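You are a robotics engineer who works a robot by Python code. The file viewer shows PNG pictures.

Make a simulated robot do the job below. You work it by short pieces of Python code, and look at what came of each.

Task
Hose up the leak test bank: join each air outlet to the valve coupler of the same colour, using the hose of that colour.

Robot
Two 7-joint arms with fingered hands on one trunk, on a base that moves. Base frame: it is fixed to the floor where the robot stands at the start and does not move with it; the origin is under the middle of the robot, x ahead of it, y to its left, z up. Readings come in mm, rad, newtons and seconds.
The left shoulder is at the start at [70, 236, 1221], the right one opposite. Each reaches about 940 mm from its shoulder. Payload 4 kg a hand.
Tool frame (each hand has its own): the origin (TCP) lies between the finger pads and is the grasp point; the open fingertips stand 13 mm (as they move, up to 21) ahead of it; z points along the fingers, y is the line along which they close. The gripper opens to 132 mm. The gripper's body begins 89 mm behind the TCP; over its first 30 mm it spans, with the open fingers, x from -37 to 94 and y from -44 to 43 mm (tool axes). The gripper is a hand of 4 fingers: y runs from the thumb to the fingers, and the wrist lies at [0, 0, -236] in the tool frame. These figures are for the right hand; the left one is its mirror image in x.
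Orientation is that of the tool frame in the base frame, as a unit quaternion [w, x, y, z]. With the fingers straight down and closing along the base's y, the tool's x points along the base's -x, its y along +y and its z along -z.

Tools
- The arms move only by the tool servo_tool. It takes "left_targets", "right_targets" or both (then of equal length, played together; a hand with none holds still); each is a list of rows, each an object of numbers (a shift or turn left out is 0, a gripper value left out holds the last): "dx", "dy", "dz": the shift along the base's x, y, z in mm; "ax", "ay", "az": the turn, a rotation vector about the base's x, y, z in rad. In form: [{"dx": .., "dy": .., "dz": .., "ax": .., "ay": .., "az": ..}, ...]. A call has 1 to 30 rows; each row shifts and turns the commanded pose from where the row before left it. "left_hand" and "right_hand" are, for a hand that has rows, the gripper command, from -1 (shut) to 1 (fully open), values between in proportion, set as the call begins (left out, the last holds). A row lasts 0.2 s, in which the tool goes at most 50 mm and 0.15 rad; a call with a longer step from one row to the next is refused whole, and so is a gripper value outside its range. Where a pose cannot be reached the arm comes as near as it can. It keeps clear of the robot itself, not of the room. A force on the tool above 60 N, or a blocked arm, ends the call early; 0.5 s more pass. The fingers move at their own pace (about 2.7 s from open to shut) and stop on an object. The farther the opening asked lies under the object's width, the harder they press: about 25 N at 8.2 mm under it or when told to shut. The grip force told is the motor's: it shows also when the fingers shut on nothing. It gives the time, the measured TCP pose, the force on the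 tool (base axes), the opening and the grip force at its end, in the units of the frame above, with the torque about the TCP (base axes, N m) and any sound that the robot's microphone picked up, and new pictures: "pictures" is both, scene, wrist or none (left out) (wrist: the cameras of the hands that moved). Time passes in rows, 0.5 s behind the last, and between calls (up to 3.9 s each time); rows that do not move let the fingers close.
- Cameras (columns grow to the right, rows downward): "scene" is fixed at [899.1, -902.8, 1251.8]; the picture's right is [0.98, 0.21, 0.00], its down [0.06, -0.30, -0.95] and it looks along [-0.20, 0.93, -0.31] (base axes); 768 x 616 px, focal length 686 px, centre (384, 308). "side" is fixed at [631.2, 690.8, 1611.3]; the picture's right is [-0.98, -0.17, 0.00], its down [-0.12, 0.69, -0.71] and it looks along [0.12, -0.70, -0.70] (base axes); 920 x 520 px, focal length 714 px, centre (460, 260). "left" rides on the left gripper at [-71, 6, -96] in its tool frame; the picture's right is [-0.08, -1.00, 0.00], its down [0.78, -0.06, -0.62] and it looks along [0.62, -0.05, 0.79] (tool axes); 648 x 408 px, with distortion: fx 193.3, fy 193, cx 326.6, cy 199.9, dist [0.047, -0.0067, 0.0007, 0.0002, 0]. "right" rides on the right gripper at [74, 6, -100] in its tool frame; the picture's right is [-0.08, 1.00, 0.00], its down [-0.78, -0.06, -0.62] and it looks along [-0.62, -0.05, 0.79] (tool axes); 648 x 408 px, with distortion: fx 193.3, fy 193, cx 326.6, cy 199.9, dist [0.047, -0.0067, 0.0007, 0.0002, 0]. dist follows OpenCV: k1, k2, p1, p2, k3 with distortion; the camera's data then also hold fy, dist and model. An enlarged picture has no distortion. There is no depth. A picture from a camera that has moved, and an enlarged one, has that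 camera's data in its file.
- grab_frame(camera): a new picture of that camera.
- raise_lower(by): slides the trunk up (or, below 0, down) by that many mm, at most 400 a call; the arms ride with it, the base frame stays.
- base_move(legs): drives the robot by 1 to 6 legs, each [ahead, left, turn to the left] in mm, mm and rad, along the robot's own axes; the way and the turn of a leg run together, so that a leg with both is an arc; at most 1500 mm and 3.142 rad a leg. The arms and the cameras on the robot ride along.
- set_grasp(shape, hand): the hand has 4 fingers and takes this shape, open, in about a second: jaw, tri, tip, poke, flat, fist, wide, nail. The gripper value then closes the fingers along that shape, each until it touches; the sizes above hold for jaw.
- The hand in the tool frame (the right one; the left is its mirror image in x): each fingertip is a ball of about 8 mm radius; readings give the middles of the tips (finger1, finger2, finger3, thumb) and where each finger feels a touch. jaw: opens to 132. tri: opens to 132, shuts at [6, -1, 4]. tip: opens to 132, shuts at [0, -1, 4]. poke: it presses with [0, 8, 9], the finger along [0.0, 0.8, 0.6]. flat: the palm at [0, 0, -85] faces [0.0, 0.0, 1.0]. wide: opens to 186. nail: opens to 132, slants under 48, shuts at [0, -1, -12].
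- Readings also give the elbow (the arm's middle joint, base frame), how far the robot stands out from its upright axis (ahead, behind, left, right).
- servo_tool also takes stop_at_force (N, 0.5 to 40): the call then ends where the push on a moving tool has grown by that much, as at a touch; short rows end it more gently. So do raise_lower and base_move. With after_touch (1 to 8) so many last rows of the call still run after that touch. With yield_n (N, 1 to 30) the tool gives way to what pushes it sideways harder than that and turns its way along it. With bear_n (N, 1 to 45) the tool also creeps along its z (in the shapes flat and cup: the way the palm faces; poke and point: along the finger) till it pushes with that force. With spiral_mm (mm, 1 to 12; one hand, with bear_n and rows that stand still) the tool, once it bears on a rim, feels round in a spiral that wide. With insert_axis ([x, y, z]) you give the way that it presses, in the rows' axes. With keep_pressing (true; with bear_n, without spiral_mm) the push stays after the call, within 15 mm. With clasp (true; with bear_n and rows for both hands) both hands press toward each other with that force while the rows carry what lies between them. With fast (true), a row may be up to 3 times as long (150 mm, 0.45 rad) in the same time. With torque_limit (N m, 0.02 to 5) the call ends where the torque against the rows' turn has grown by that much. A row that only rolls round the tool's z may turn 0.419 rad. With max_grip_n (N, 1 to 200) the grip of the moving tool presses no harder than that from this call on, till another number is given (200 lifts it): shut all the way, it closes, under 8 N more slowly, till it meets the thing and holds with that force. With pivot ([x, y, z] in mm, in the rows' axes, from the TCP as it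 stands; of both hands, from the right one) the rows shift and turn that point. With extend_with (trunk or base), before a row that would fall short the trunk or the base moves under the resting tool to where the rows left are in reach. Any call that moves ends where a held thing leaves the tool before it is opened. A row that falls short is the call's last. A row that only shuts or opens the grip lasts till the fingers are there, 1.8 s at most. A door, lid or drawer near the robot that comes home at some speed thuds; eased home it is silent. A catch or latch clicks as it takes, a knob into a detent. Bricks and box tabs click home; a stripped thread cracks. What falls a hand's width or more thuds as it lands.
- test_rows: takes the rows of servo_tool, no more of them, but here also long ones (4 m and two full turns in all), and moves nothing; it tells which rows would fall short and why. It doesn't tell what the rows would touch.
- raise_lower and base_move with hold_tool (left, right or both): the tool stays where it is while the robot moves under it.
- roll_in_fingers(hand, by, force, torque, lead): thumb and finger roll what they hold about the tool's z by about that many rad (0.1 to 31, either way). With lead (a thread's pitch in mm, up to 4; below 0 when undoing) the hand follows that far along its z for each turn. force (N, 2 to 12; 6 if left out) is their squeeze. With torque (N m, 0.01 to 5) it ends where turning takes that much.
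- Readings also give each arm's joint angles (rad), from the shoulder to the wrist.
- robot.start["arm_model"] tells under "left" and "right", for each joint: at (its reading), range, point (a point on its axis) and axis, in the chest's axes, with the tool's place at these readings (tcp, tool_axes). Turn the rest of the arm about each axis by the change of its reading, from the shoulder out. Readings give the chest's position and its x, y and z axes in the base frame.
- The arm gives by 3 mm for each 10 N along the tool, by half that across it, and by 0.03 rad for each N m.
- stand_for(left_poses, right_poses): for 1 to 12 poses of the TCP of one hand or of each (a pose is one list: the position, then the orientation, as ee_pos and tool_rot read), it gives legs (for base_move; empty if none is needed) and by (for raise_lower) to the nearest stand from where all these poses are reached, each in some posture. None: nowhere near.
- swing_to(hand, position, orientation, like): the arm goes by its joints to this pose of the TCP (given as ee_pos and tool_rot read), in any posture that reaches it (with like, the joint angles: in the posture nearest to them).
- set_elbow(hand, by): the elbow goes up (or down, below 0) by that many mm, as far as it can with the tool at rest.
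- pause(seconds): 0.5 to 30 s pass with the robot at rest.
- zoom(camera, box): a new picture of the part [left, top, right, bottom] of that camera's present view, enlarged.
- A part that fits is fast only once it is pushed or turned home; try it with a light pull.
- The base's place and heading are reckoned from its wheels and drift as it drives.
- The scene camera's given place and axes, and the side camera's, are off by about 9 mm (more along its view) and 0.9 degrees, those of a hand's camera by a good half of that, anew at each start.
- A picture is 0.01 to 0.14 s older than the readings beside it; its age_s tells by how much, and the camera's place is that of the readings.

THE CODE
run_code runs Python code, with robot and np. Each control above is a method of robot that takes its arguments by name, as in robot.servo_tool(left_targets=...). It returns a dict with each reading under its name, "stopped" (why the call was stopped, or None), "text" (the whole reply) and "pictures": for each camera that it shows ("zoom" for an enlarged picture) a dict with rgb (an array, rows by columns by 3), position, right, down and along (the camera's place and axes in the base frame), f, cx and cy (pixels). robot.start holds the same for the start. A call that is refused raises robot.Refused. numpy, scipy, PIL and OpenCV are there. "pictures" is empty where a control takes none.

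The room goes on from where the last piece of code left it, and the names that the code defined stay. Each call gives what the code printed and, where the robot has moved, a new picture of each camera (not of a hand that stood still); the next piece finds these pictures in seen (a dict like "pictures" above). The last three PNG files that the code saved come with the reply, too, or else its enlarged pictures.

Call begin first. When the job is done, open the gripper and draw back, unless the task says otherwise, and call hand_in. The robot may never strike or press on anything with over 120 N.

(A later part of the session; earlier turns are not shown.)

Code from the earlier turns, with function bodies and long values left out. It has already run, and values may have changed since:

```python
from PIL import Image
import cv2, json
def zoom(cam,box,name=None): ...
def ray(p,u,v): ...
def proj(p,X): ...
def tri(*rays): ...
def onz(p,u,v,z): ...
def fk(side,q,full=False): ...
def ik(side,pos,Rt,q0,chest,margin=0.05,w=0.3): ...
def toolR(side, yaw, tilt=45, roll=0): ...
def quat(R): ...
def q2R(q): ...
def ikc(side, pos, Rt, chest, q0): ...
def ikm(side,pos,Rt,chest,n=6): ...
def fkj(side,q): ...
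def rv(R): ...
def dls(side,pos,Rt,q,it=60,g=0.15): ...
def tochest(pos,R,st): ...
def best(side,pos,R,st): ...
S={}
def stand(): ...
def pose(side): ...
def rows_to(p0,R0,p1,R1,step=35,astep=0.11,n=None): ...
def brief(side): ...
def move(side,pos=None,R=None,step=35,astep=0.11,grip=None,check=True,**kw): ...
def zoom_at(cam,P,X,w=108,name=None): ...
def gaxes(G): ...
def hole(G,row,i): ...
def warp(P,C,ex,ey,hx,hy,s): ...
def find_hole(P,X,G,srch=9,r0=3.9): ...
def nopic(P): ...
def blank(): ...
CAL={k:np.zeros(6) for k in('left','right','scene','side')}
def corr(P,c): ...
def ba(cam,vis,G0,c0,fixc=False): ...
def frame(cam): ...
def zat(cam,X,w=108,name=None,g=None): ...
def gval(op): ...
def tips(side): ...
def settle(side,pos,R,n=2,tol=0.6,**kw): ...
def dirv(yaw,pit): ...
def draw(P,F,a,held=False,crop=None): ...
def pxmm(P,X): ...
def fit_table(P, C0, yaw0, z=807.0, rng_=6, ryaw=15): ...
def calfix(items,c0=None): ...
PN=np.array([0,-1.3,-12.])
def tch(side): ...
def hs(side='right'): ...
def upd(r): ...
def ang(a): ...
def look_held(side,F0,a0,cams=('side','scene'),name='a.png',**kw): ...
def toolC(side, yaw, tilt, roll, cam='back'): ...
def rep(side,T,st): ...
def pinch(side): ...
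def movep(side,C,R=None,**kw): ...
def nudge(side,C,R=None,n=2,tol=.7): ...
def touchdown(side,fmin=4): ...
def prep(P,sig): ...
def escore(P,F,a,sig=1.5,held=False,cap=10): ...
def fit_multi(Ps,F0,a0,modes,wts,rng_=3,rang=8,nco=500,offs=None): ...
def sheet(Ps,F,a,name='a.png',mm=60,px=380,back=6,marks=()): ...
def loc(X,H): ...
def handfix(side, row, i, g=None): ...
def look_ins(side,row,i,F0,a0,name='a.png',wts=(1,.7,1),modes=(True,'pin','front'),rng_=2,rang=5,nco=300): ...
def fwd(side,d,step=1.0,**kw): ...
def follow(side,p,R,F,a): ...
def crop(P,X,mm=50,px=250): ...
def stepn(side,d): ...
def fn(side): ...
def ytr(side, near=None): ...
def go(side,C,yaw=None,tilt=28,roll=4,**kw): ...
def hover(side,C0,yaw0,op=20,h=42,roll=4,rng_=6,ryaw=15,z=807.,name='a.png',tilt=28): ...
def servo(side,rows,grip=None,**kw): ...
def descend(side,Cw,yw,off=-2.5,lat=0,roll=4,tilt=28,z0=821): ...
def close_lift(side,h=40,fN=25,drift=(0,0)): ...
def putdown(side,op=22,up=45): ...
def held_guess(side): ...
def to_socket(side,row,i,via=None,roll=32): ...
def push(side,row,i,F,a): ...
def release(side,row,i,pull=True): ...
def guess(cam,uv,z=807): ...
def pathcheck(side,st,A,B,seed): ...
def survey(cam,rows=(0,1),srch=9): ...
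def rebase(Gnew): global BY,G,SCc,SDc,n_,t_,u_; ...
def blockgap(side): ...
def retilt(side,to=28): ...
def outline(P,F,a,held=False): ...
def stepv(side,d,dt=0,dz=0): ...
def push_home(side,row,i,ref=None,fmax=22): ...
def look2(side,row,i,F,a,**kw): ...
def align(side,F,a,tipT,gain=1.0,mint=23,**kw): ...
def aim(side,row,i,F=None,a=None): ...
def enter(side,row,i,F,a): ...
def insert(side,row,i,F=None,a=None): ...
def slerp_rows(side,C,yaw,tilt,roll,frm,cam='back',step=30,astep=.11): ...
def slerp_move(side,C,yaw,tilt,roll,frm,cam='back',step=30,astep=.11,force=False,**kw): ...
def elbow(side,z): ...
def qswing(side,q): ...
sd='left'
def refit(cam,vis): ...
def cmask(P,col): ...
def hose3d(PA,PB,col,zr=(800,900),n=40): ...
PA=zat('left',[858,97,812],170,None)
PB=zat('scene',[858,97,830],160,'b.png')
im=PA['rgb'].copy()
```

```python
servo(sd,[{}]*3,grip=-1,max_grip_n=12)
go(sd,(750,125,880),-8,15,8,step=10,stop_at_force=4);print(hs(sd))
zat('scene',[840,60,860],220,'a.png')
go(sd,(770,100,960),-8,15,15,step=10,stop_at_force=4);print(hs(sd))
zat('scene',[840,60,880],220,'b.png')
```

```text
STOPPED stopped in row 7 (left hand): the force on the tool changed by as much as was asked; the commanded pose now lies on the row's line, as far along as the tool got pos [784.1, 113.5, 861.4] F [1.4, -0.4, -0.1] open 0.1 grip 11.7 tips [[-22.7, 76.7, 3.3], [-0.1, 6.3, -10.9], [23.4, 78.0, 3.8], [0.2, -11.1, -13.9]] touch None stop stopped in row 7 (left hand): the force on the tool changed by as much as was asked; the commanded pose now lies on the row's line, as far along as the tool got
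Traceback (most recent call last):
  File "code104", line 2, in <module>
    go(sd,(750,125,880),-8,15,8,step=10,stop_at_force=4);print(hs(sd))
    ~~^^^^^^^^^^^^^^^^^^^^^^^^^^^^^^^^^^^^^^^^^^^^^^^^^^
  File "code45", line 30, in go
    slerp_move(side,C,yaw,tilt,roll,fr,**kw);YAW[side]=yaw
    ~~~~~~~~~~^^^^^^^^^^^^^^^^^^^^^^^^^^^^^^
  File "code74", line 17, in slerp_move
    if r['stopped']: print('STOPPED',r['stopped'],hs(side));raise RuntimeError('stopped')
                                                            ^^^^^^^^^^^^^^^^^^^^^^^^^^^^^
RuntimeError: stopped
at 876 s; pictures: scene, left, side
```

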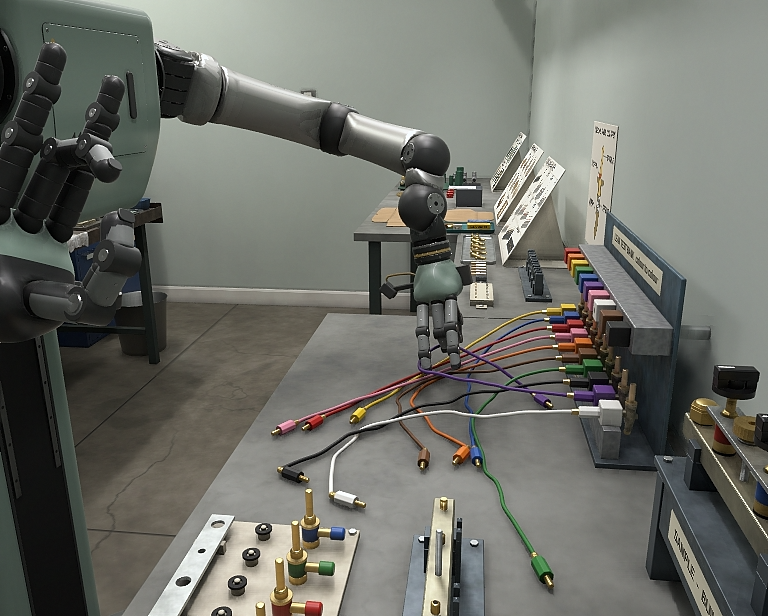

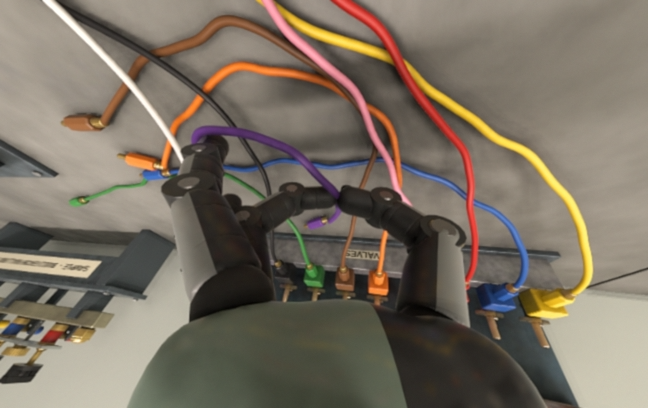

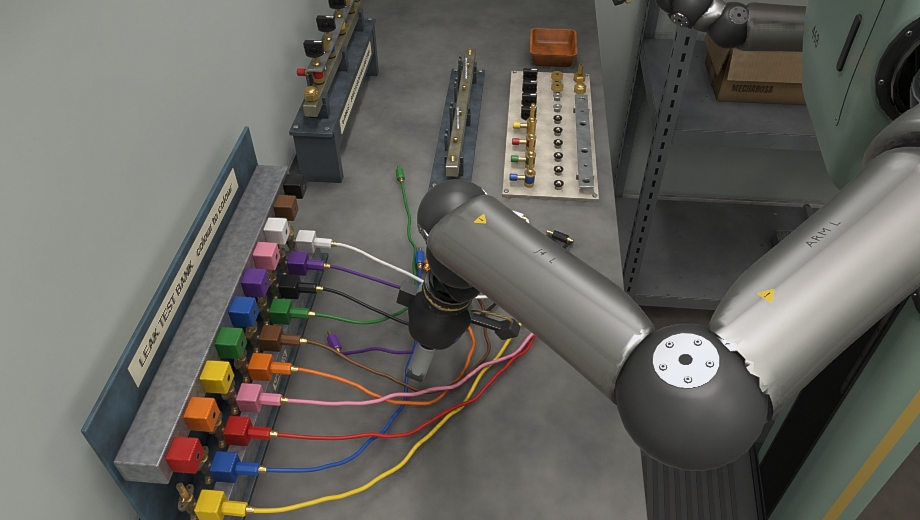

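```python
go(sd,(815,100,900),-8,15,25,step=10,stop_at_force=5);print(hs(sd))
go(sd,(830,85,990),-8,15,40,step=10,stop_at_force=5);print(hs(sd))
zat('scene',[850,60,900],260,'b.png')
```

```text
pos [818.0, 93.5, 889.0] F [-0.2, -0.8, 0.7] open 0.1 grip 5.8 tips [[-23.2, 80.1, 2.7], [-0.5, 5.7, -10.0], [22.8, 79.2, 2.3], [-0.8, -10.6, -11.7]] touch None stop None
pos [830.5, 74.4, 981.6] F [0.1, -1.1, 0.1] open 0.1 grip 5.5 tips [[-23.2, 80.1, 2.7], [-0.5, 5.7, -10.0], [22.8, 79.2, 2.3], [-0.8, -10.6, -11.7]] touch None stop None
at 883 s; pictures: scene, left, side, b.png
```

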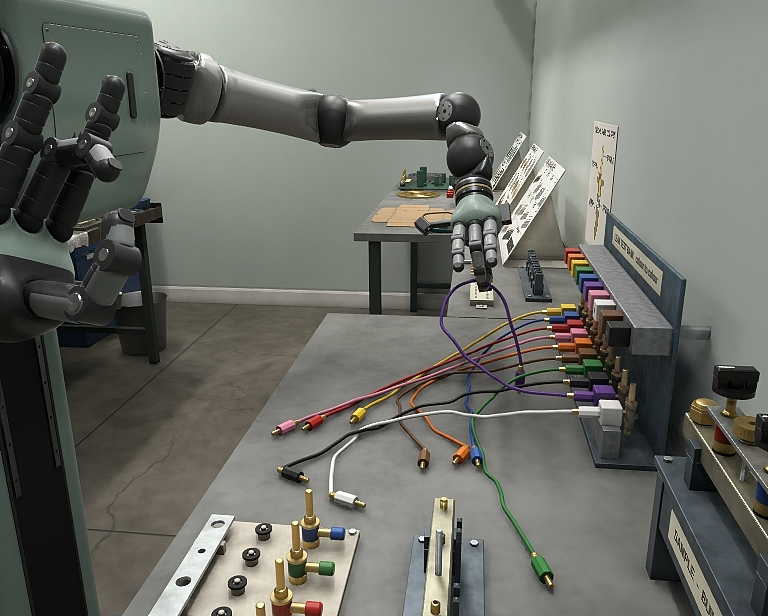

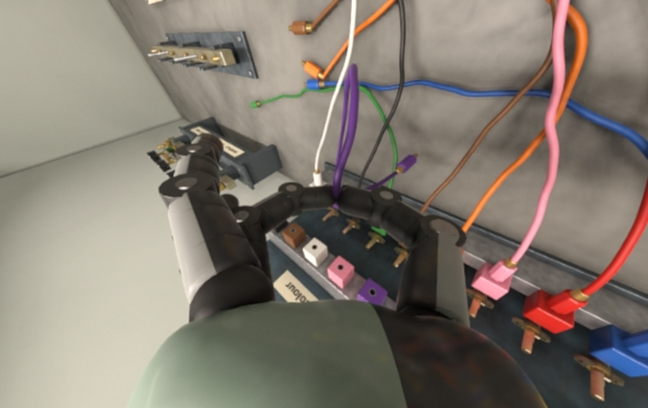

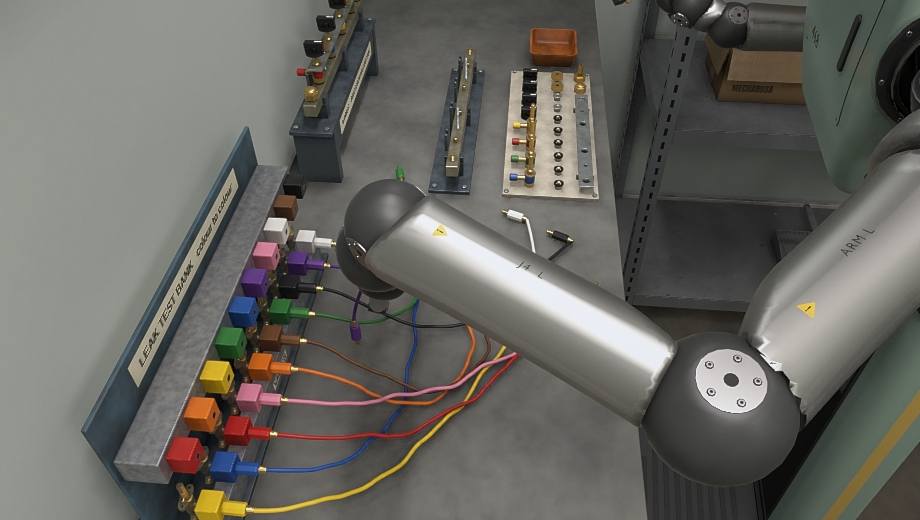

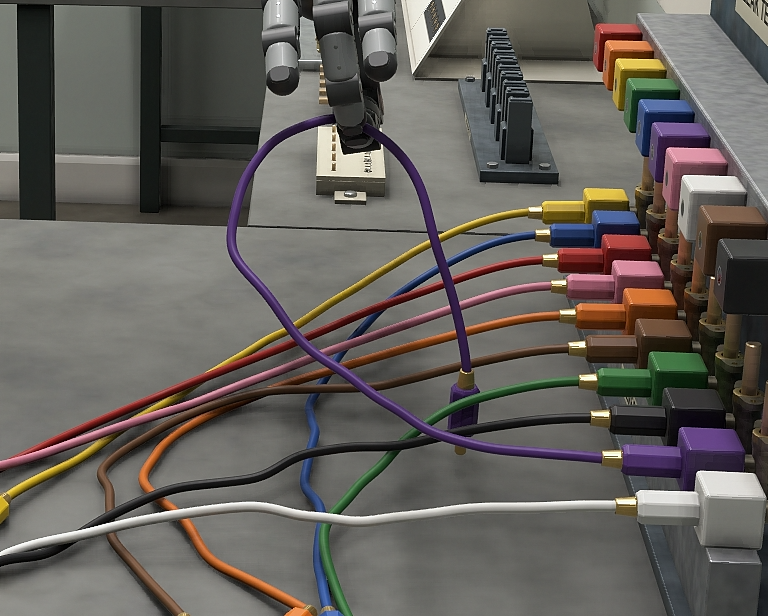

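```python
go(sd,(820,40,1050),-30,15,35,step=12,astep=.05,stop_at_force=5)
go(sd,(810,-90,1045),-80,15,25,step=12,astep=.05,stop_at_force=5);print(hs(sd))
go(sd,(805,-170,1010),-90,15,25,step=12,astep=.05,stop_at_force=4);print(hs(sd))
zat('scene',[830,-120,900],300,'b.png')
```

```text
pos [805.3, -93.1, 1034.7] F [0.0, 0.2, 0.3] open 0.1 grip 5.5 tips [[-23.2, 80.1, 2.7], [-0.5, 5.7, -10.0], [22.8, 79.2, 2.3], [-0.8, -10.6, -11.7]] touch None stop None
pos [798.9, -174.4, 999.7] F [0.8, -0.1, 0.1] open 0.1 grip 5.5 tips [[-23.2, 80.1, 2.7], [-0.5, 5.7, -10.0], [22.8, 79.2, 2.3], [-0.8, -10.6, -11.7]] touch None stop None
at 898 s; pictures: scene, left, side, b.png
```

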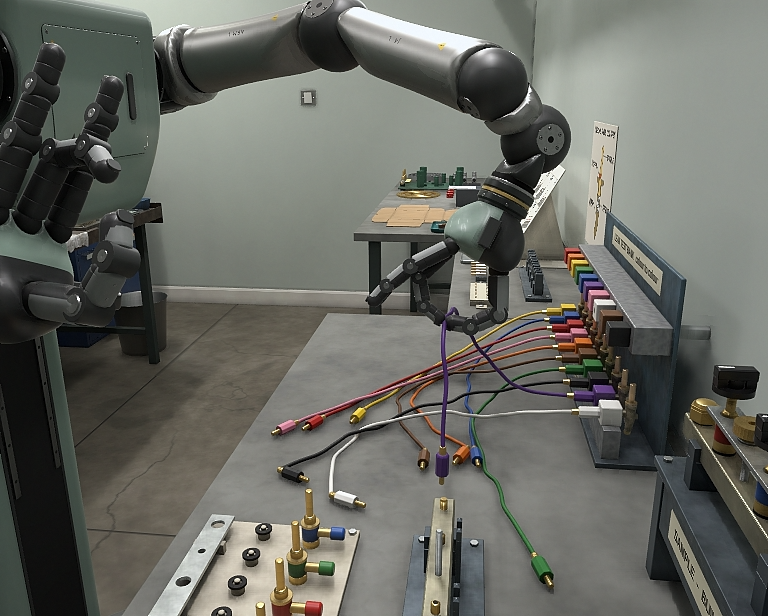

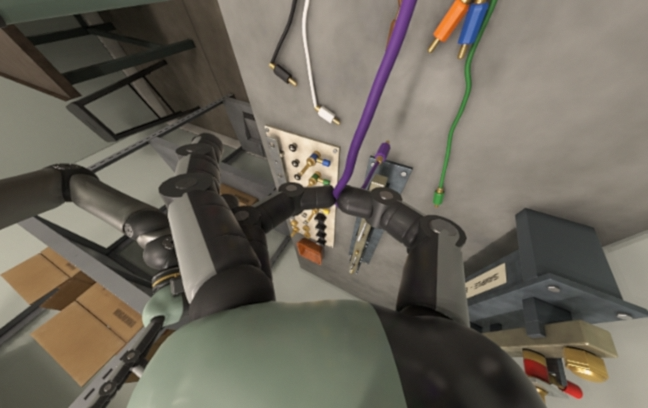

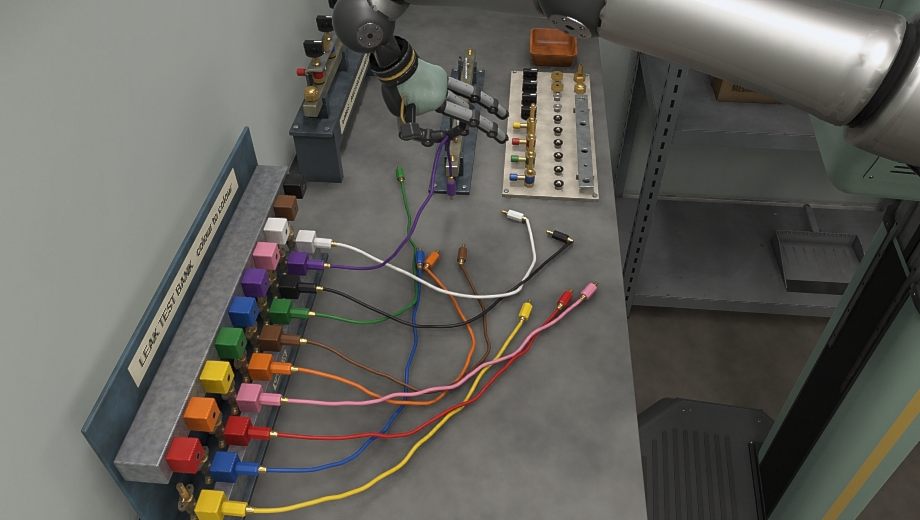

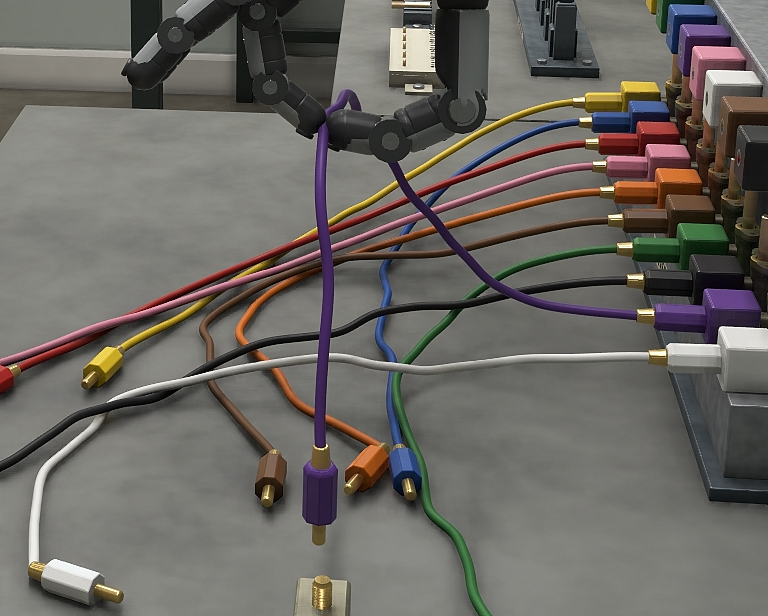

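```python
def tri2(a,b,ca='side',cb='scene'):
    A,B=corr(seen[ca],CAL[ca]),corr(seen[cb],CAL[cb]);zs=np.arange(780,1150,.5);X=np.array([onz(A,*a,z) for z in zs]);e=[np.linalg.norm(proj(B,x)-b) for x in X];k=int(np.argmin(e));return X[k].round(),round(e[k],1)
print(tri2((451,197),(441,484)),tri2((451,187),(442,463)))
go(sd,(800,-150,965),-90,15,22,step=10,astep=.05,stop_at_force=4)
go(sd,(790,-100,915),-90,15,20,step=10,astep=.05,stop_at_force=4);print(hs(sd))
zat('scene',[830,-120,860],300,'b.png')
```

```text
(array([ 815., -238.,  839.]), np.float64(1.9)) (array([ 814., -234.,  864.]), np.float64(0.8))
pos [785.8, -101.6, 904.2] F [0.8, 0.6, 0.5] open 0.1 grip 5.2 tips [[-23.2, 80.1, 2.7], [-0.5, 5.7, -10.0], [22.8, 79.2, 2.3], [0.1, -10.7, -13.4]] touch None stop None
at 904 s; pictures: scene, left, side, b.png
```

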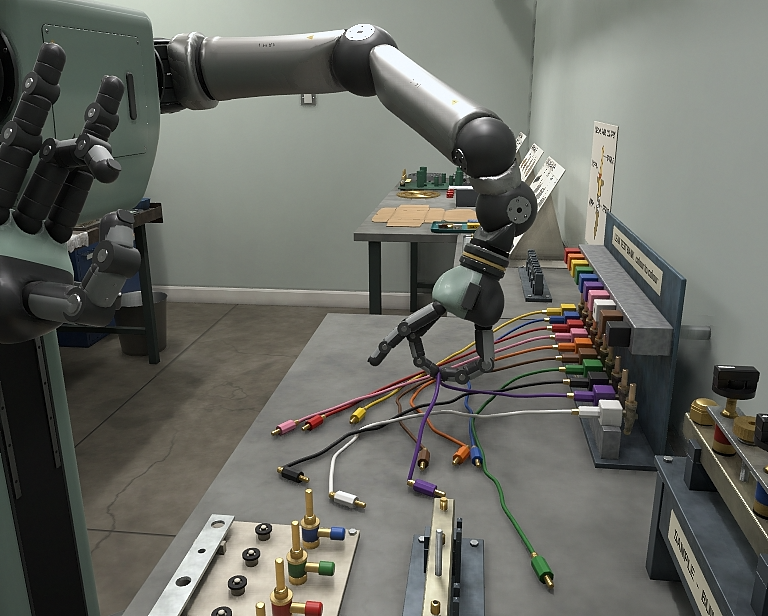

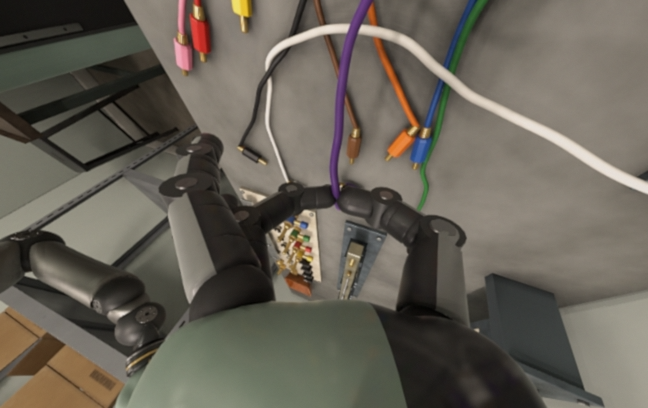

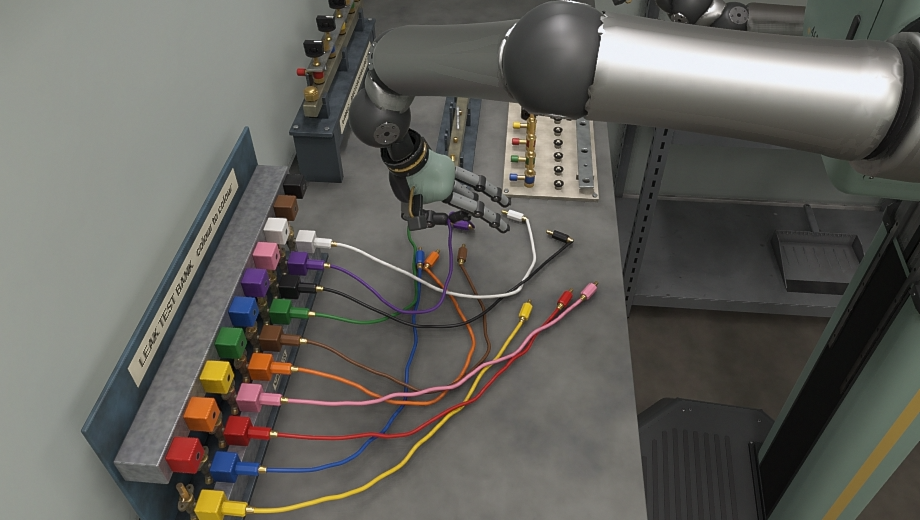

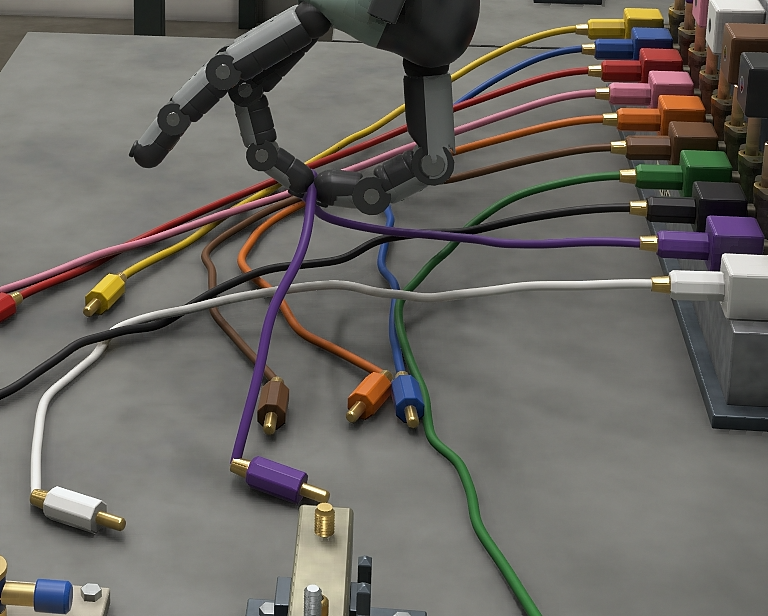

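```python
go(sd,(790,-80,865),-90,15,12,step=10,astep=.05,stop_at_force=4)
servo(sd,[{}]*5,grip=gval(24),max_grip_n=200)
go(sd,(785,-80,930),-90,15,12,step=10,stop_at_force=4)
go(sd,(760,-150,950),-40,22,6,step=20)
print(hs(sd),brief(sd))
zoom('scene',[260,340,620,600],'b.png');
```

```text
pos [763.0, -153.2, 939.1] F [0.3, 1.1, -0.5] open 24.0 grip 0.1 tips [[-23.3, 101.4, -12.6], [-0.6, 20.1, -10.1], [22.7, 101.6, -12.3], [0.0, -21.9, -11.7]] touch None stop None left pos [763.0, -153.2, 939.1] F [0.3, 1.1, -0.5] open 24.0 grip 0.1 q [1.65, 0.32, -1.84, 1.76, -0.96, -0.16, 0.74] stop None
at 915 s; pictures: scene, left, side, b.png
```

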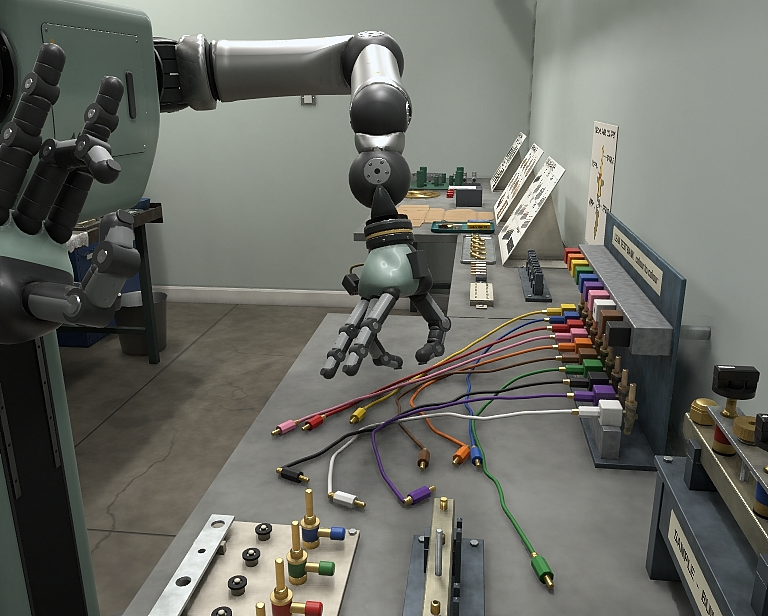

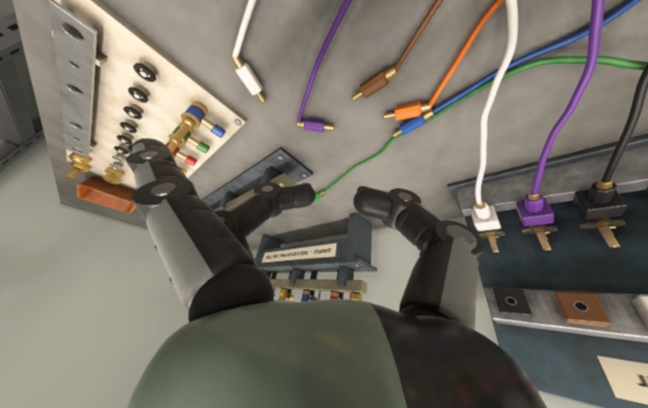

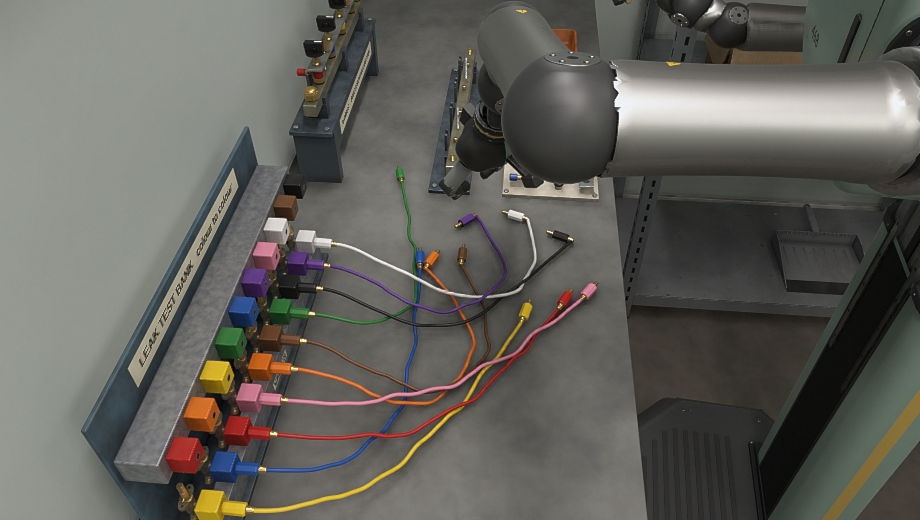

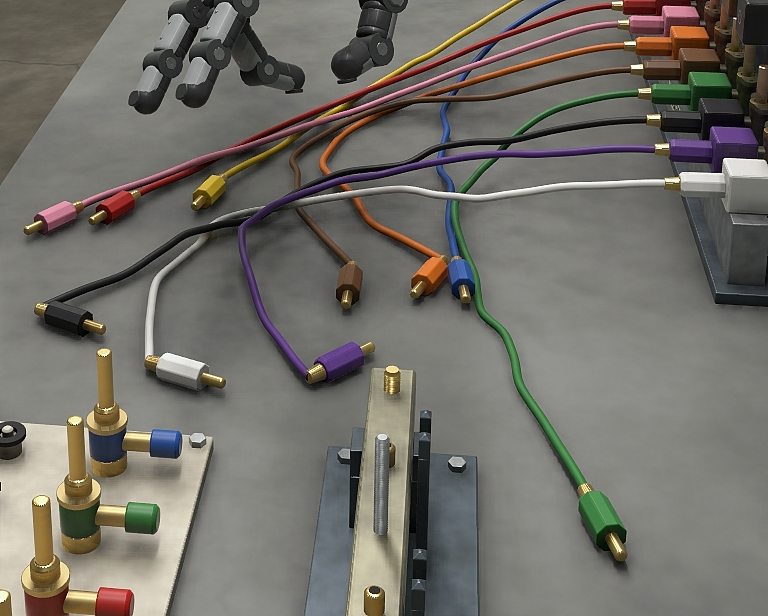

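```python
print('plate',[guess('scene',uv,808).round() for uv in [(413,537),(483,541)]],[guess('side',uv,808).round() for uv in [(429,191),(469,192)]])
print('bar',[guess('scene',(433,498),z).round() for z in (840,860,880)])
C0=guess('scene',(420,494),809);a=guess('scene',(434,487),809)-guess('scene',(404,502),809);y0=np.degrees(np.arctan2(a[1],a[0]));print(C0,y0)
V=zat('left',C0,150);Cw,yw,sc=fit_table(V,C0,y0,809.);print(Cw,yw,sc)
R=toolC(sd,yw,20,6);p=np.r_[Cw[:2],813]-R@PN;print((p+np.array(S['left_fingertips'])@R.T).round())
rows,pp,Rp=slerp_rows(sd,np.r_[Cw[:2],815],yw,20,6,ytr(sd));print(robot.test_rows(left_targets=rows)['text'][:200])
rep(sd,[('p',np.r_[Cw[:2],812],R),('lay',(700,300,812),toolC(sd,0,20,4)),('lay',(720,320,812),toolC(sd,30,20,4))],stand());blank()
```

```text
plate [array([ 792., -297.,  808.]), array([ 865., -289.,  808.])] [array([ 864., -285.,  808.]), array([ 793., -294.,  808.])]
bar [array([ 808., -269.,  840.]), array([ 813., -300.,  860.]), array([ 817., -331.,  880.])]
[ 785.83 -215.98  809.  ] 52.70625513626377
[ 783.96 -218.67  809.  ] 51.41288773134936 0.7624252745330655
[[ 851. -300.  816.]
 [ 801. -232.  813.]
 [ 877. -265.  832.]
 [ 768. -206.  811.]]
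every row is in reach
left fingertips at the last pose, as now bent (base frame): [[851.0, -302.0, 819.0], [800.0, -233.0, 816.0], [876.0, -267.0, 835.0], [767.0, -207.0, 814.0]]
left (226.1, -106.4, 1285.3, np.float64(-0.17188733853924698))
   p 0.0 0.15 [ 0.61 -0.25 -0.99  1.07  0.24 -1.63  0.07] [ 497.   16. 1026.]
   lay 0.0 0.65 [ 0.72  1.33 -1.22  1.87 -0.78 -0.37  0.32] [ 375.  459. 1210.]
   lay 0.0 0.58 [ 0.99  1.24 -1.48  1.82 -0.89 -0.53  0.93] [ 412.  447. 1211.]
at 915 s; pictures: scene, side, n.png
```

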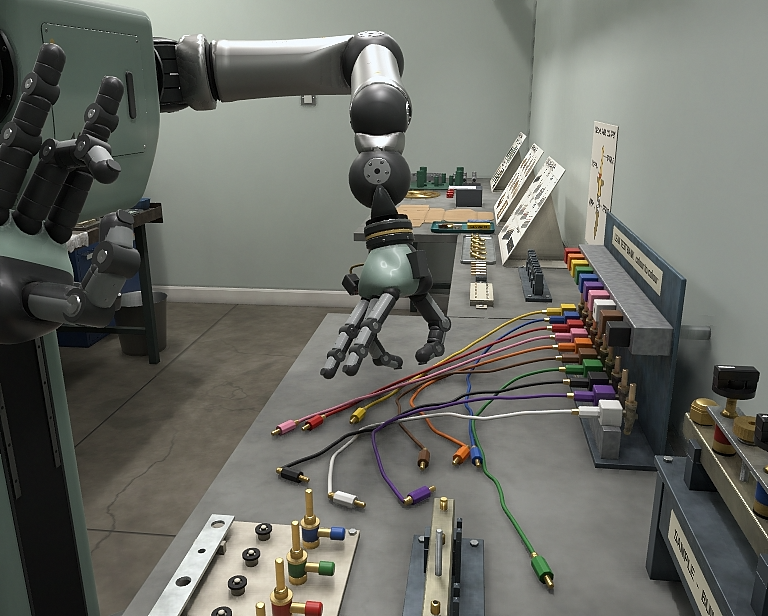

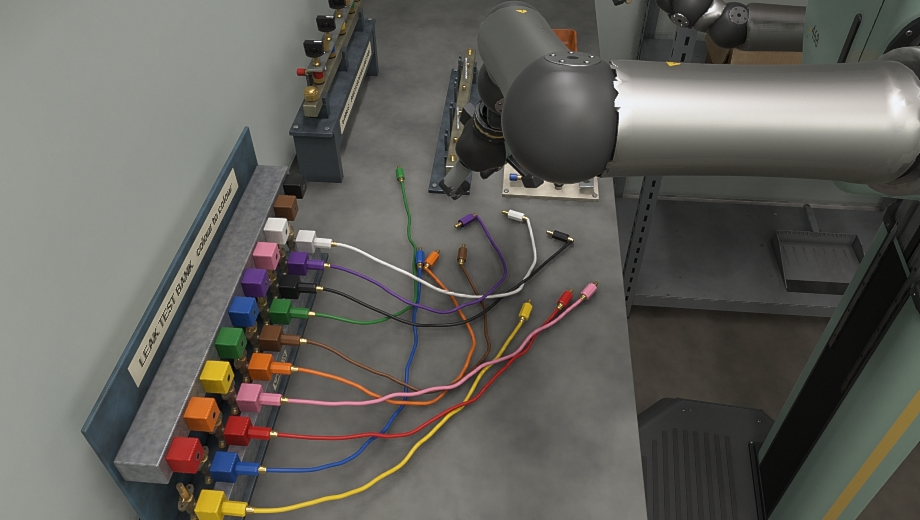

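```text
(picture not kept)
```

```python
T=[('rev',np.r_[Cw[:2],812],toolC(sd,yw-180,10,4))]+[(f'lay{y}',(690,270,812),toolC(sd,y,10,4)) for y in(-150,-129,-110,60,80)]+[(f'pick{y}',(690,270,812),toolC(sd,y,22,4)) for y in(50,70,90)]
rep(sd,T,stand())
R=toolC(sd,yw-180,10,4);p=np.r_[Cw[:2],813]-R@PN;print((p+np.array(S['left_fingertips'])@R.T).round())
```

```text
left (226.1, -106.4, 1285.3, np.float64(-0.17188733853924698))
   rev 0.0 0.03 [ 0.93 -0.37 -0.23  0.41 -1.07 -1.42 -2.32] [ 570.   -3. 1119.]
   lay-150 0.0 0.3 [ 1.5   0.92 -2.05  1.52 -1.17  0.11 -2.01] [ 525.  387. 1255.]
   lay-129 0.0 0.31 [ 1.45  0.97 -1.98  1.52 -1.15  0.13 -1.69] [ 510.  399. 1248.]
   lay-110 0.0 0.34 [ 1.4   1.03 -1.91  1.55 -1.13  0.11 -1.4 ] [ 494.  410. 1242.]
   lay60 0.0 0.34 [ 1.23  1.1  -1.72  1.83 -1.13 -0.44  1.73] [ 466.  424. 1221.]
   lay80 0.0 0.28 [ 1.31  1.04 -1.81  1.8  -1.18 -0.41  2.14] [ 487.  412. 1228.]
   pick50 0.0 0.45 [-0.15  0.26  0.02  2.    0.26 -1.56 -0.89] [274. 218. 950.]
   pick70 0.0 0.32 [-0.06  0.45 -0.2   1.94  0.41 -1.69 -0.46] [305. 273. 969.]
   pick90 0.0 0.18 [ 0.01  0.28  0.03  1.86 -0.41 -1.83  0.39] [329. 226. 953.]
[[ 718. -137.  817.]
 [ 767. -205.  813.]
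 [ 690. -172.  824.]
 [ 800. -232.  811.]]
at 915 s; pictures: none, as the robot has not moved
```

```python
go(sd,(760,-150,1010),-70,18,6,step=20)
r=upd(robot.raise_lower(by=-70));print(stand())
go(sd,(775,-195,900),yw-180,8,4,step=20,grip=gval(20))
go(sd,(Cw[0],Cw[1],850),yw-180,8,4,step=15)
V=zat(sd,Cw,150);Cw,yw,sc=fit_table(V,Cw,yw,809.);print(Cw,yw,sc,brief(sd),S['left_elbow'])
a=dirv(np.radians(yw),0);im=sheet([V],Cw+13*a,a,'a.png',mm=80,back=12)
```

```text
(225.4, -105.9, 1214.3, np.float64(-0.17188733853924698))
[ 784.47 -219.8   809.  ] 51.826875223282 0.7651526839652583 left pos [779.5, -219.6, 840.4] F [-1.2, -0.1, 1.1] open 20.3 grip 0.0 q [1.74, -0.31, -2.27, 0.94, -0.96, 0.7, -0.86] stop None [614.0, -0.9, 1249.2]
at 922 s; pictures: scene, right, left, side, a.png
```

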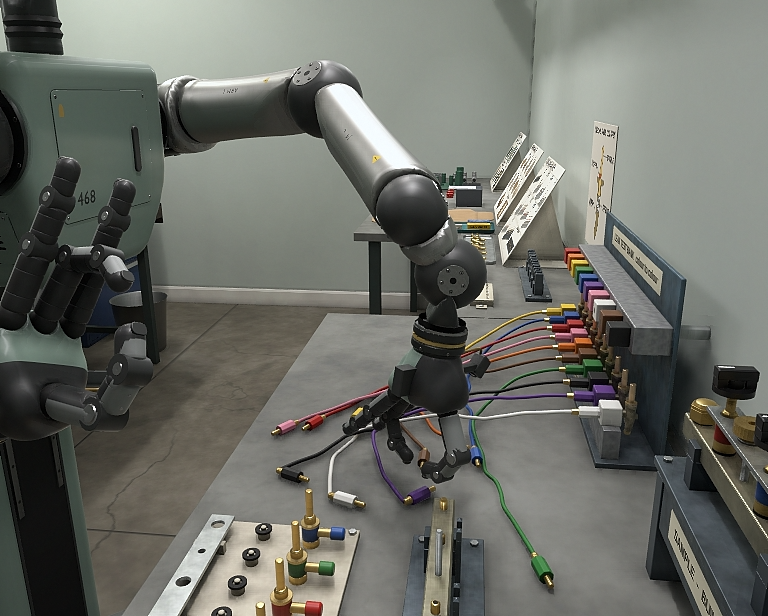

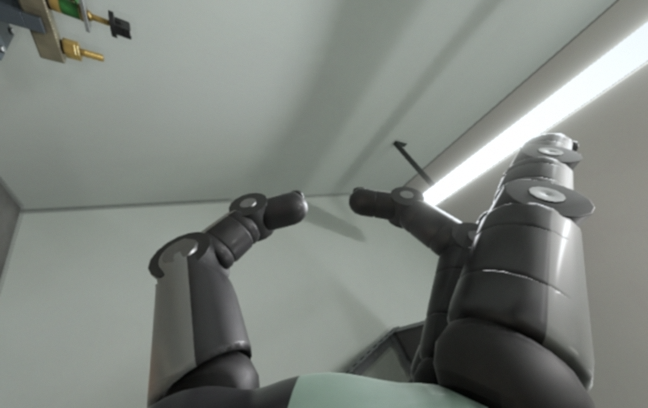

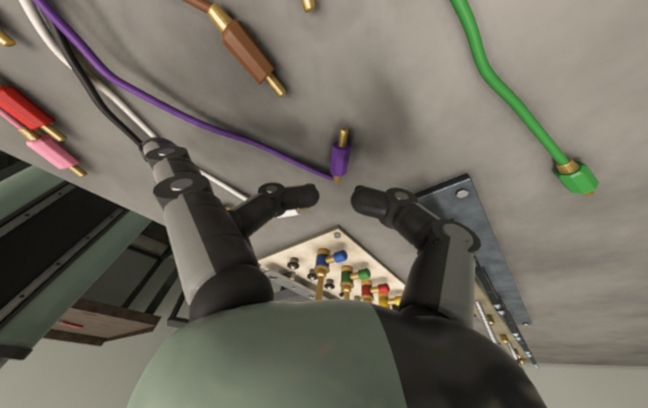

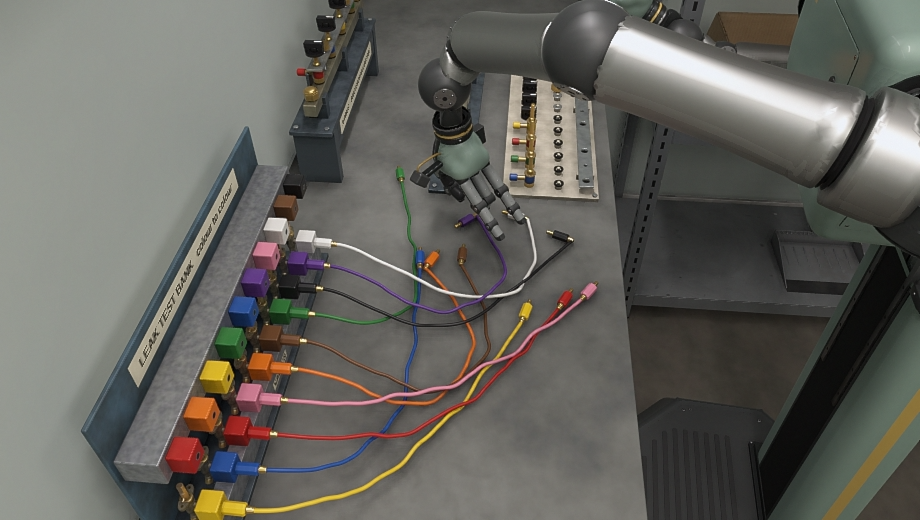

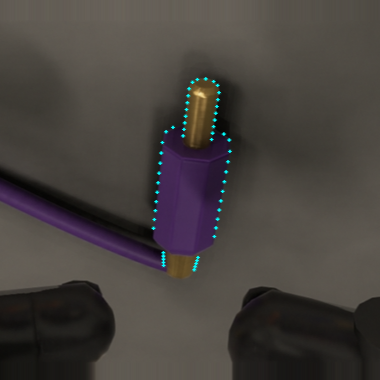

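```python
t=descend(sd,Cw,yw-180,off=-3,roll=4,tilt=8,z0=823)
assert max(t[1][2],t[3][2])<815
close_lift(sd,60);zat(sd,pinch(sd),170,'a.png')
```

```text
down: finger [ 771.44 -205.91  810.99] thumb [ 800.94 -228.74  809.75] idle z [815.97 818.93] F [-0.76, 0.67, 5.11] [None, None, None, [-4.6, -20.7, -4.3]]
  along -3.2 lat 0.2
closed 10.4 lifted pos [782.9, -217.7, 855.9] F [-0.3, 0.1, -0.8] open 8.5 grip 25.3 tips [[-22.7, 78.5, 2.5], [0.0, 10.9, -12.6], [22.8, 79.2, 2.7], [0.1, -13.6, -13.7]] touch [None, [-0.1, 5.6, -11.5], None, [-0.7, -8.5, -12.8]] stop None
at 933 s; pictures: scene, left, side, a.png
```

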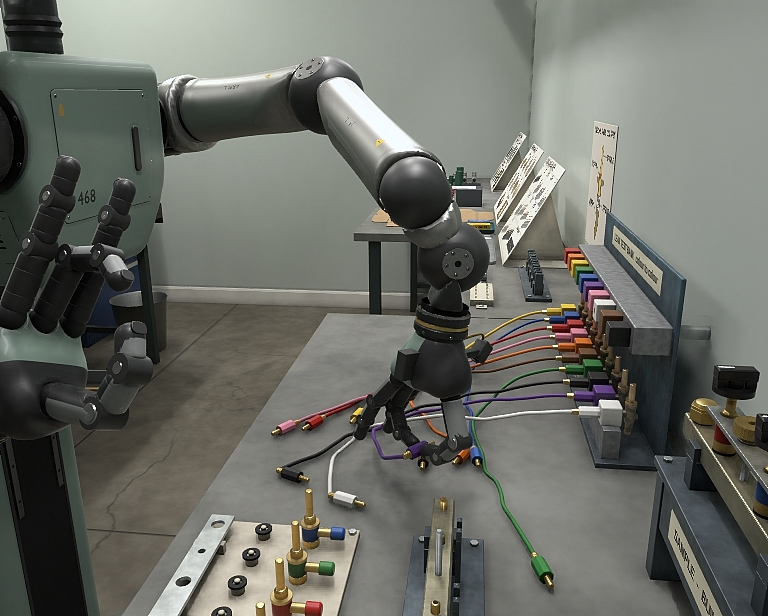

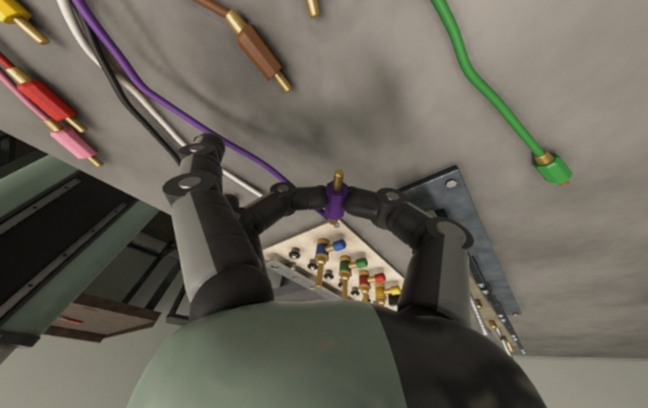

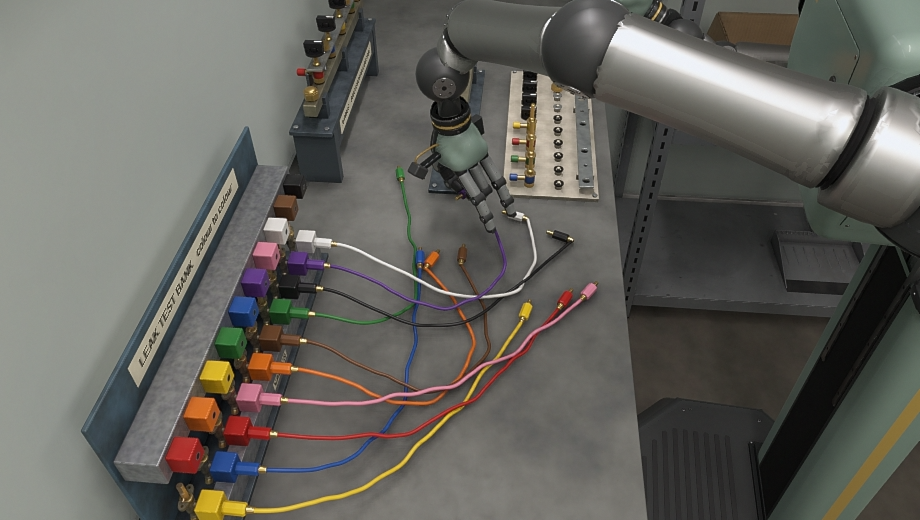

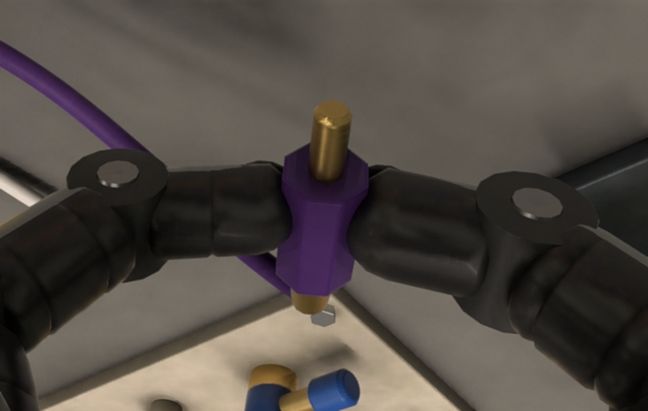

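```python
print([guess('side',uv,808).round()[:2] for uv in [(350,492),(400,468),(440,425),(480,372)]])
go(sd,(720,-130,930),-125,8,10,step=15,stop_at_force=4)
go(sd,(630,60,930),-125,8,8,step=20)
go(sd,(690,270,900),-135,8,4,step=15,stop_at_force=4)
go(sd,(725,325,840),-145,8,4,step=10,stop_at_force=4);print(hs(sd),brief(sd))
```

```text
[array([841., 296.]), array([789., 254.]), array([752., 186.]), array([714.,  93.])]
pos [723.0, 326.6, 827.0] F [0.0, -1.0, 0.0] open 8.3 grip 24.9 tips [[-23.6, 77.9, 3.6], [0.0, 10.9, -12.6], [22.4, 77.5, 4.0], [0.0, -14.3, -12.8]] touch [None, [-0.2, 5.6, -12.2], None, [0.0, -7.6, -12.7]] stop None left pos [723.0, 326.6, 827.0] F [0.0, -1.0, 0.0] open 8.3 grip 24.9 q [1.84, 0.95, -2.27, 1.5, -1.22, 0.29, -2.01] stop None
at 955 s; pictures: scene, left, side
```

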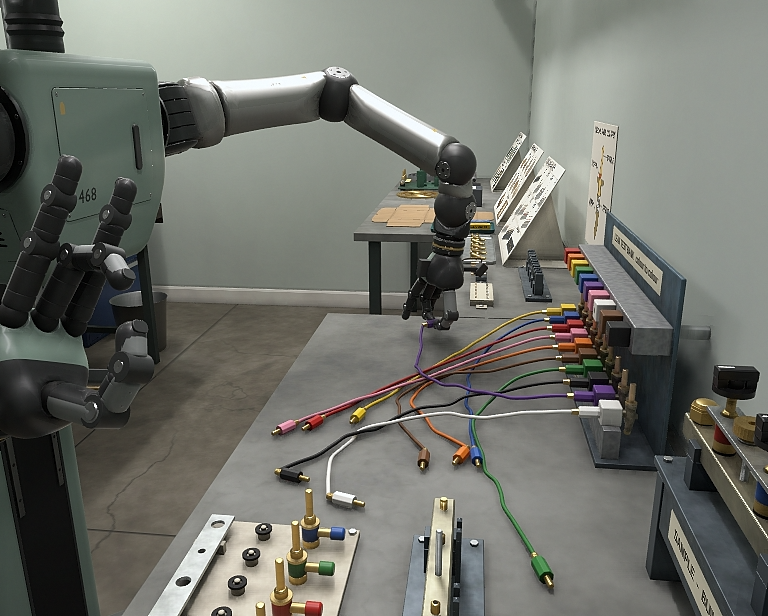

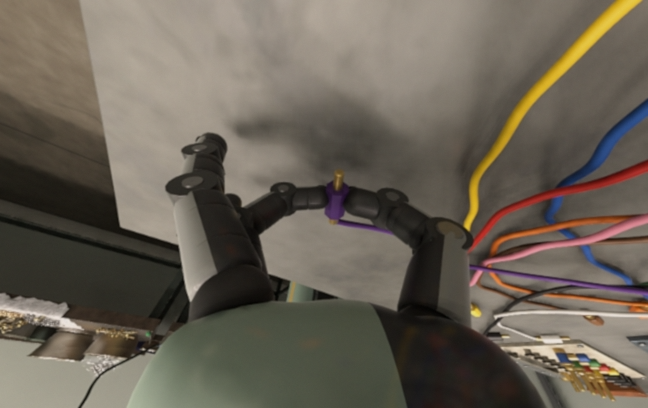

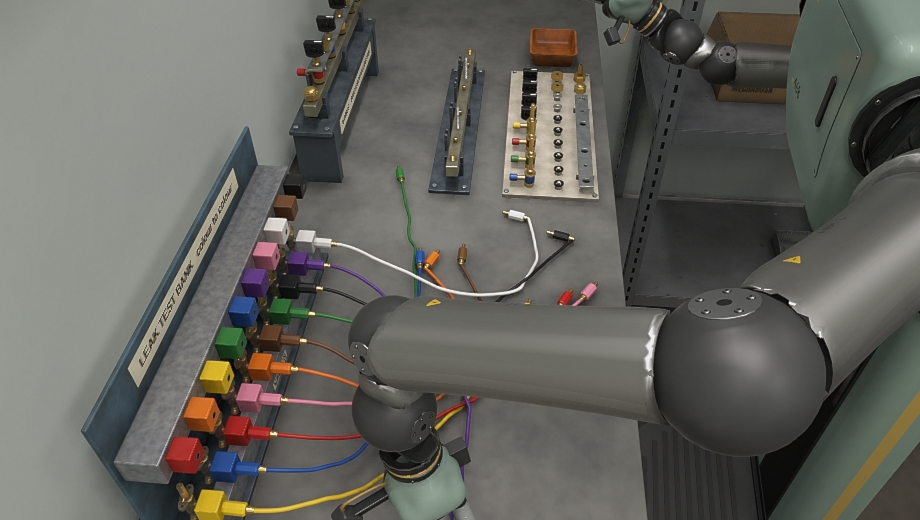

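```python
putdown(sd,up=70)
go(sd,(680,150,940),-80,20,4,step=25)
go(sd,(640,-150,930),-30,22,4,step=25)
print(brief(sd),S['left_elbow'])
zoom('scene',[260,290,620,560],'b.png');
```

```text
put at [725.26 324.54 818.36]
left pos [643.7, -154.4, 920.0] F [-0.2, -0.1, -0.2] open 22.8 grip 0.0 q [1.77, 0.24, -1.77, 2.18, -1.2, -0.3, 1.4] stop None [631.2, 183.1, 1279.4]
at 968 s; pictures: scene, left, side, b.png
```

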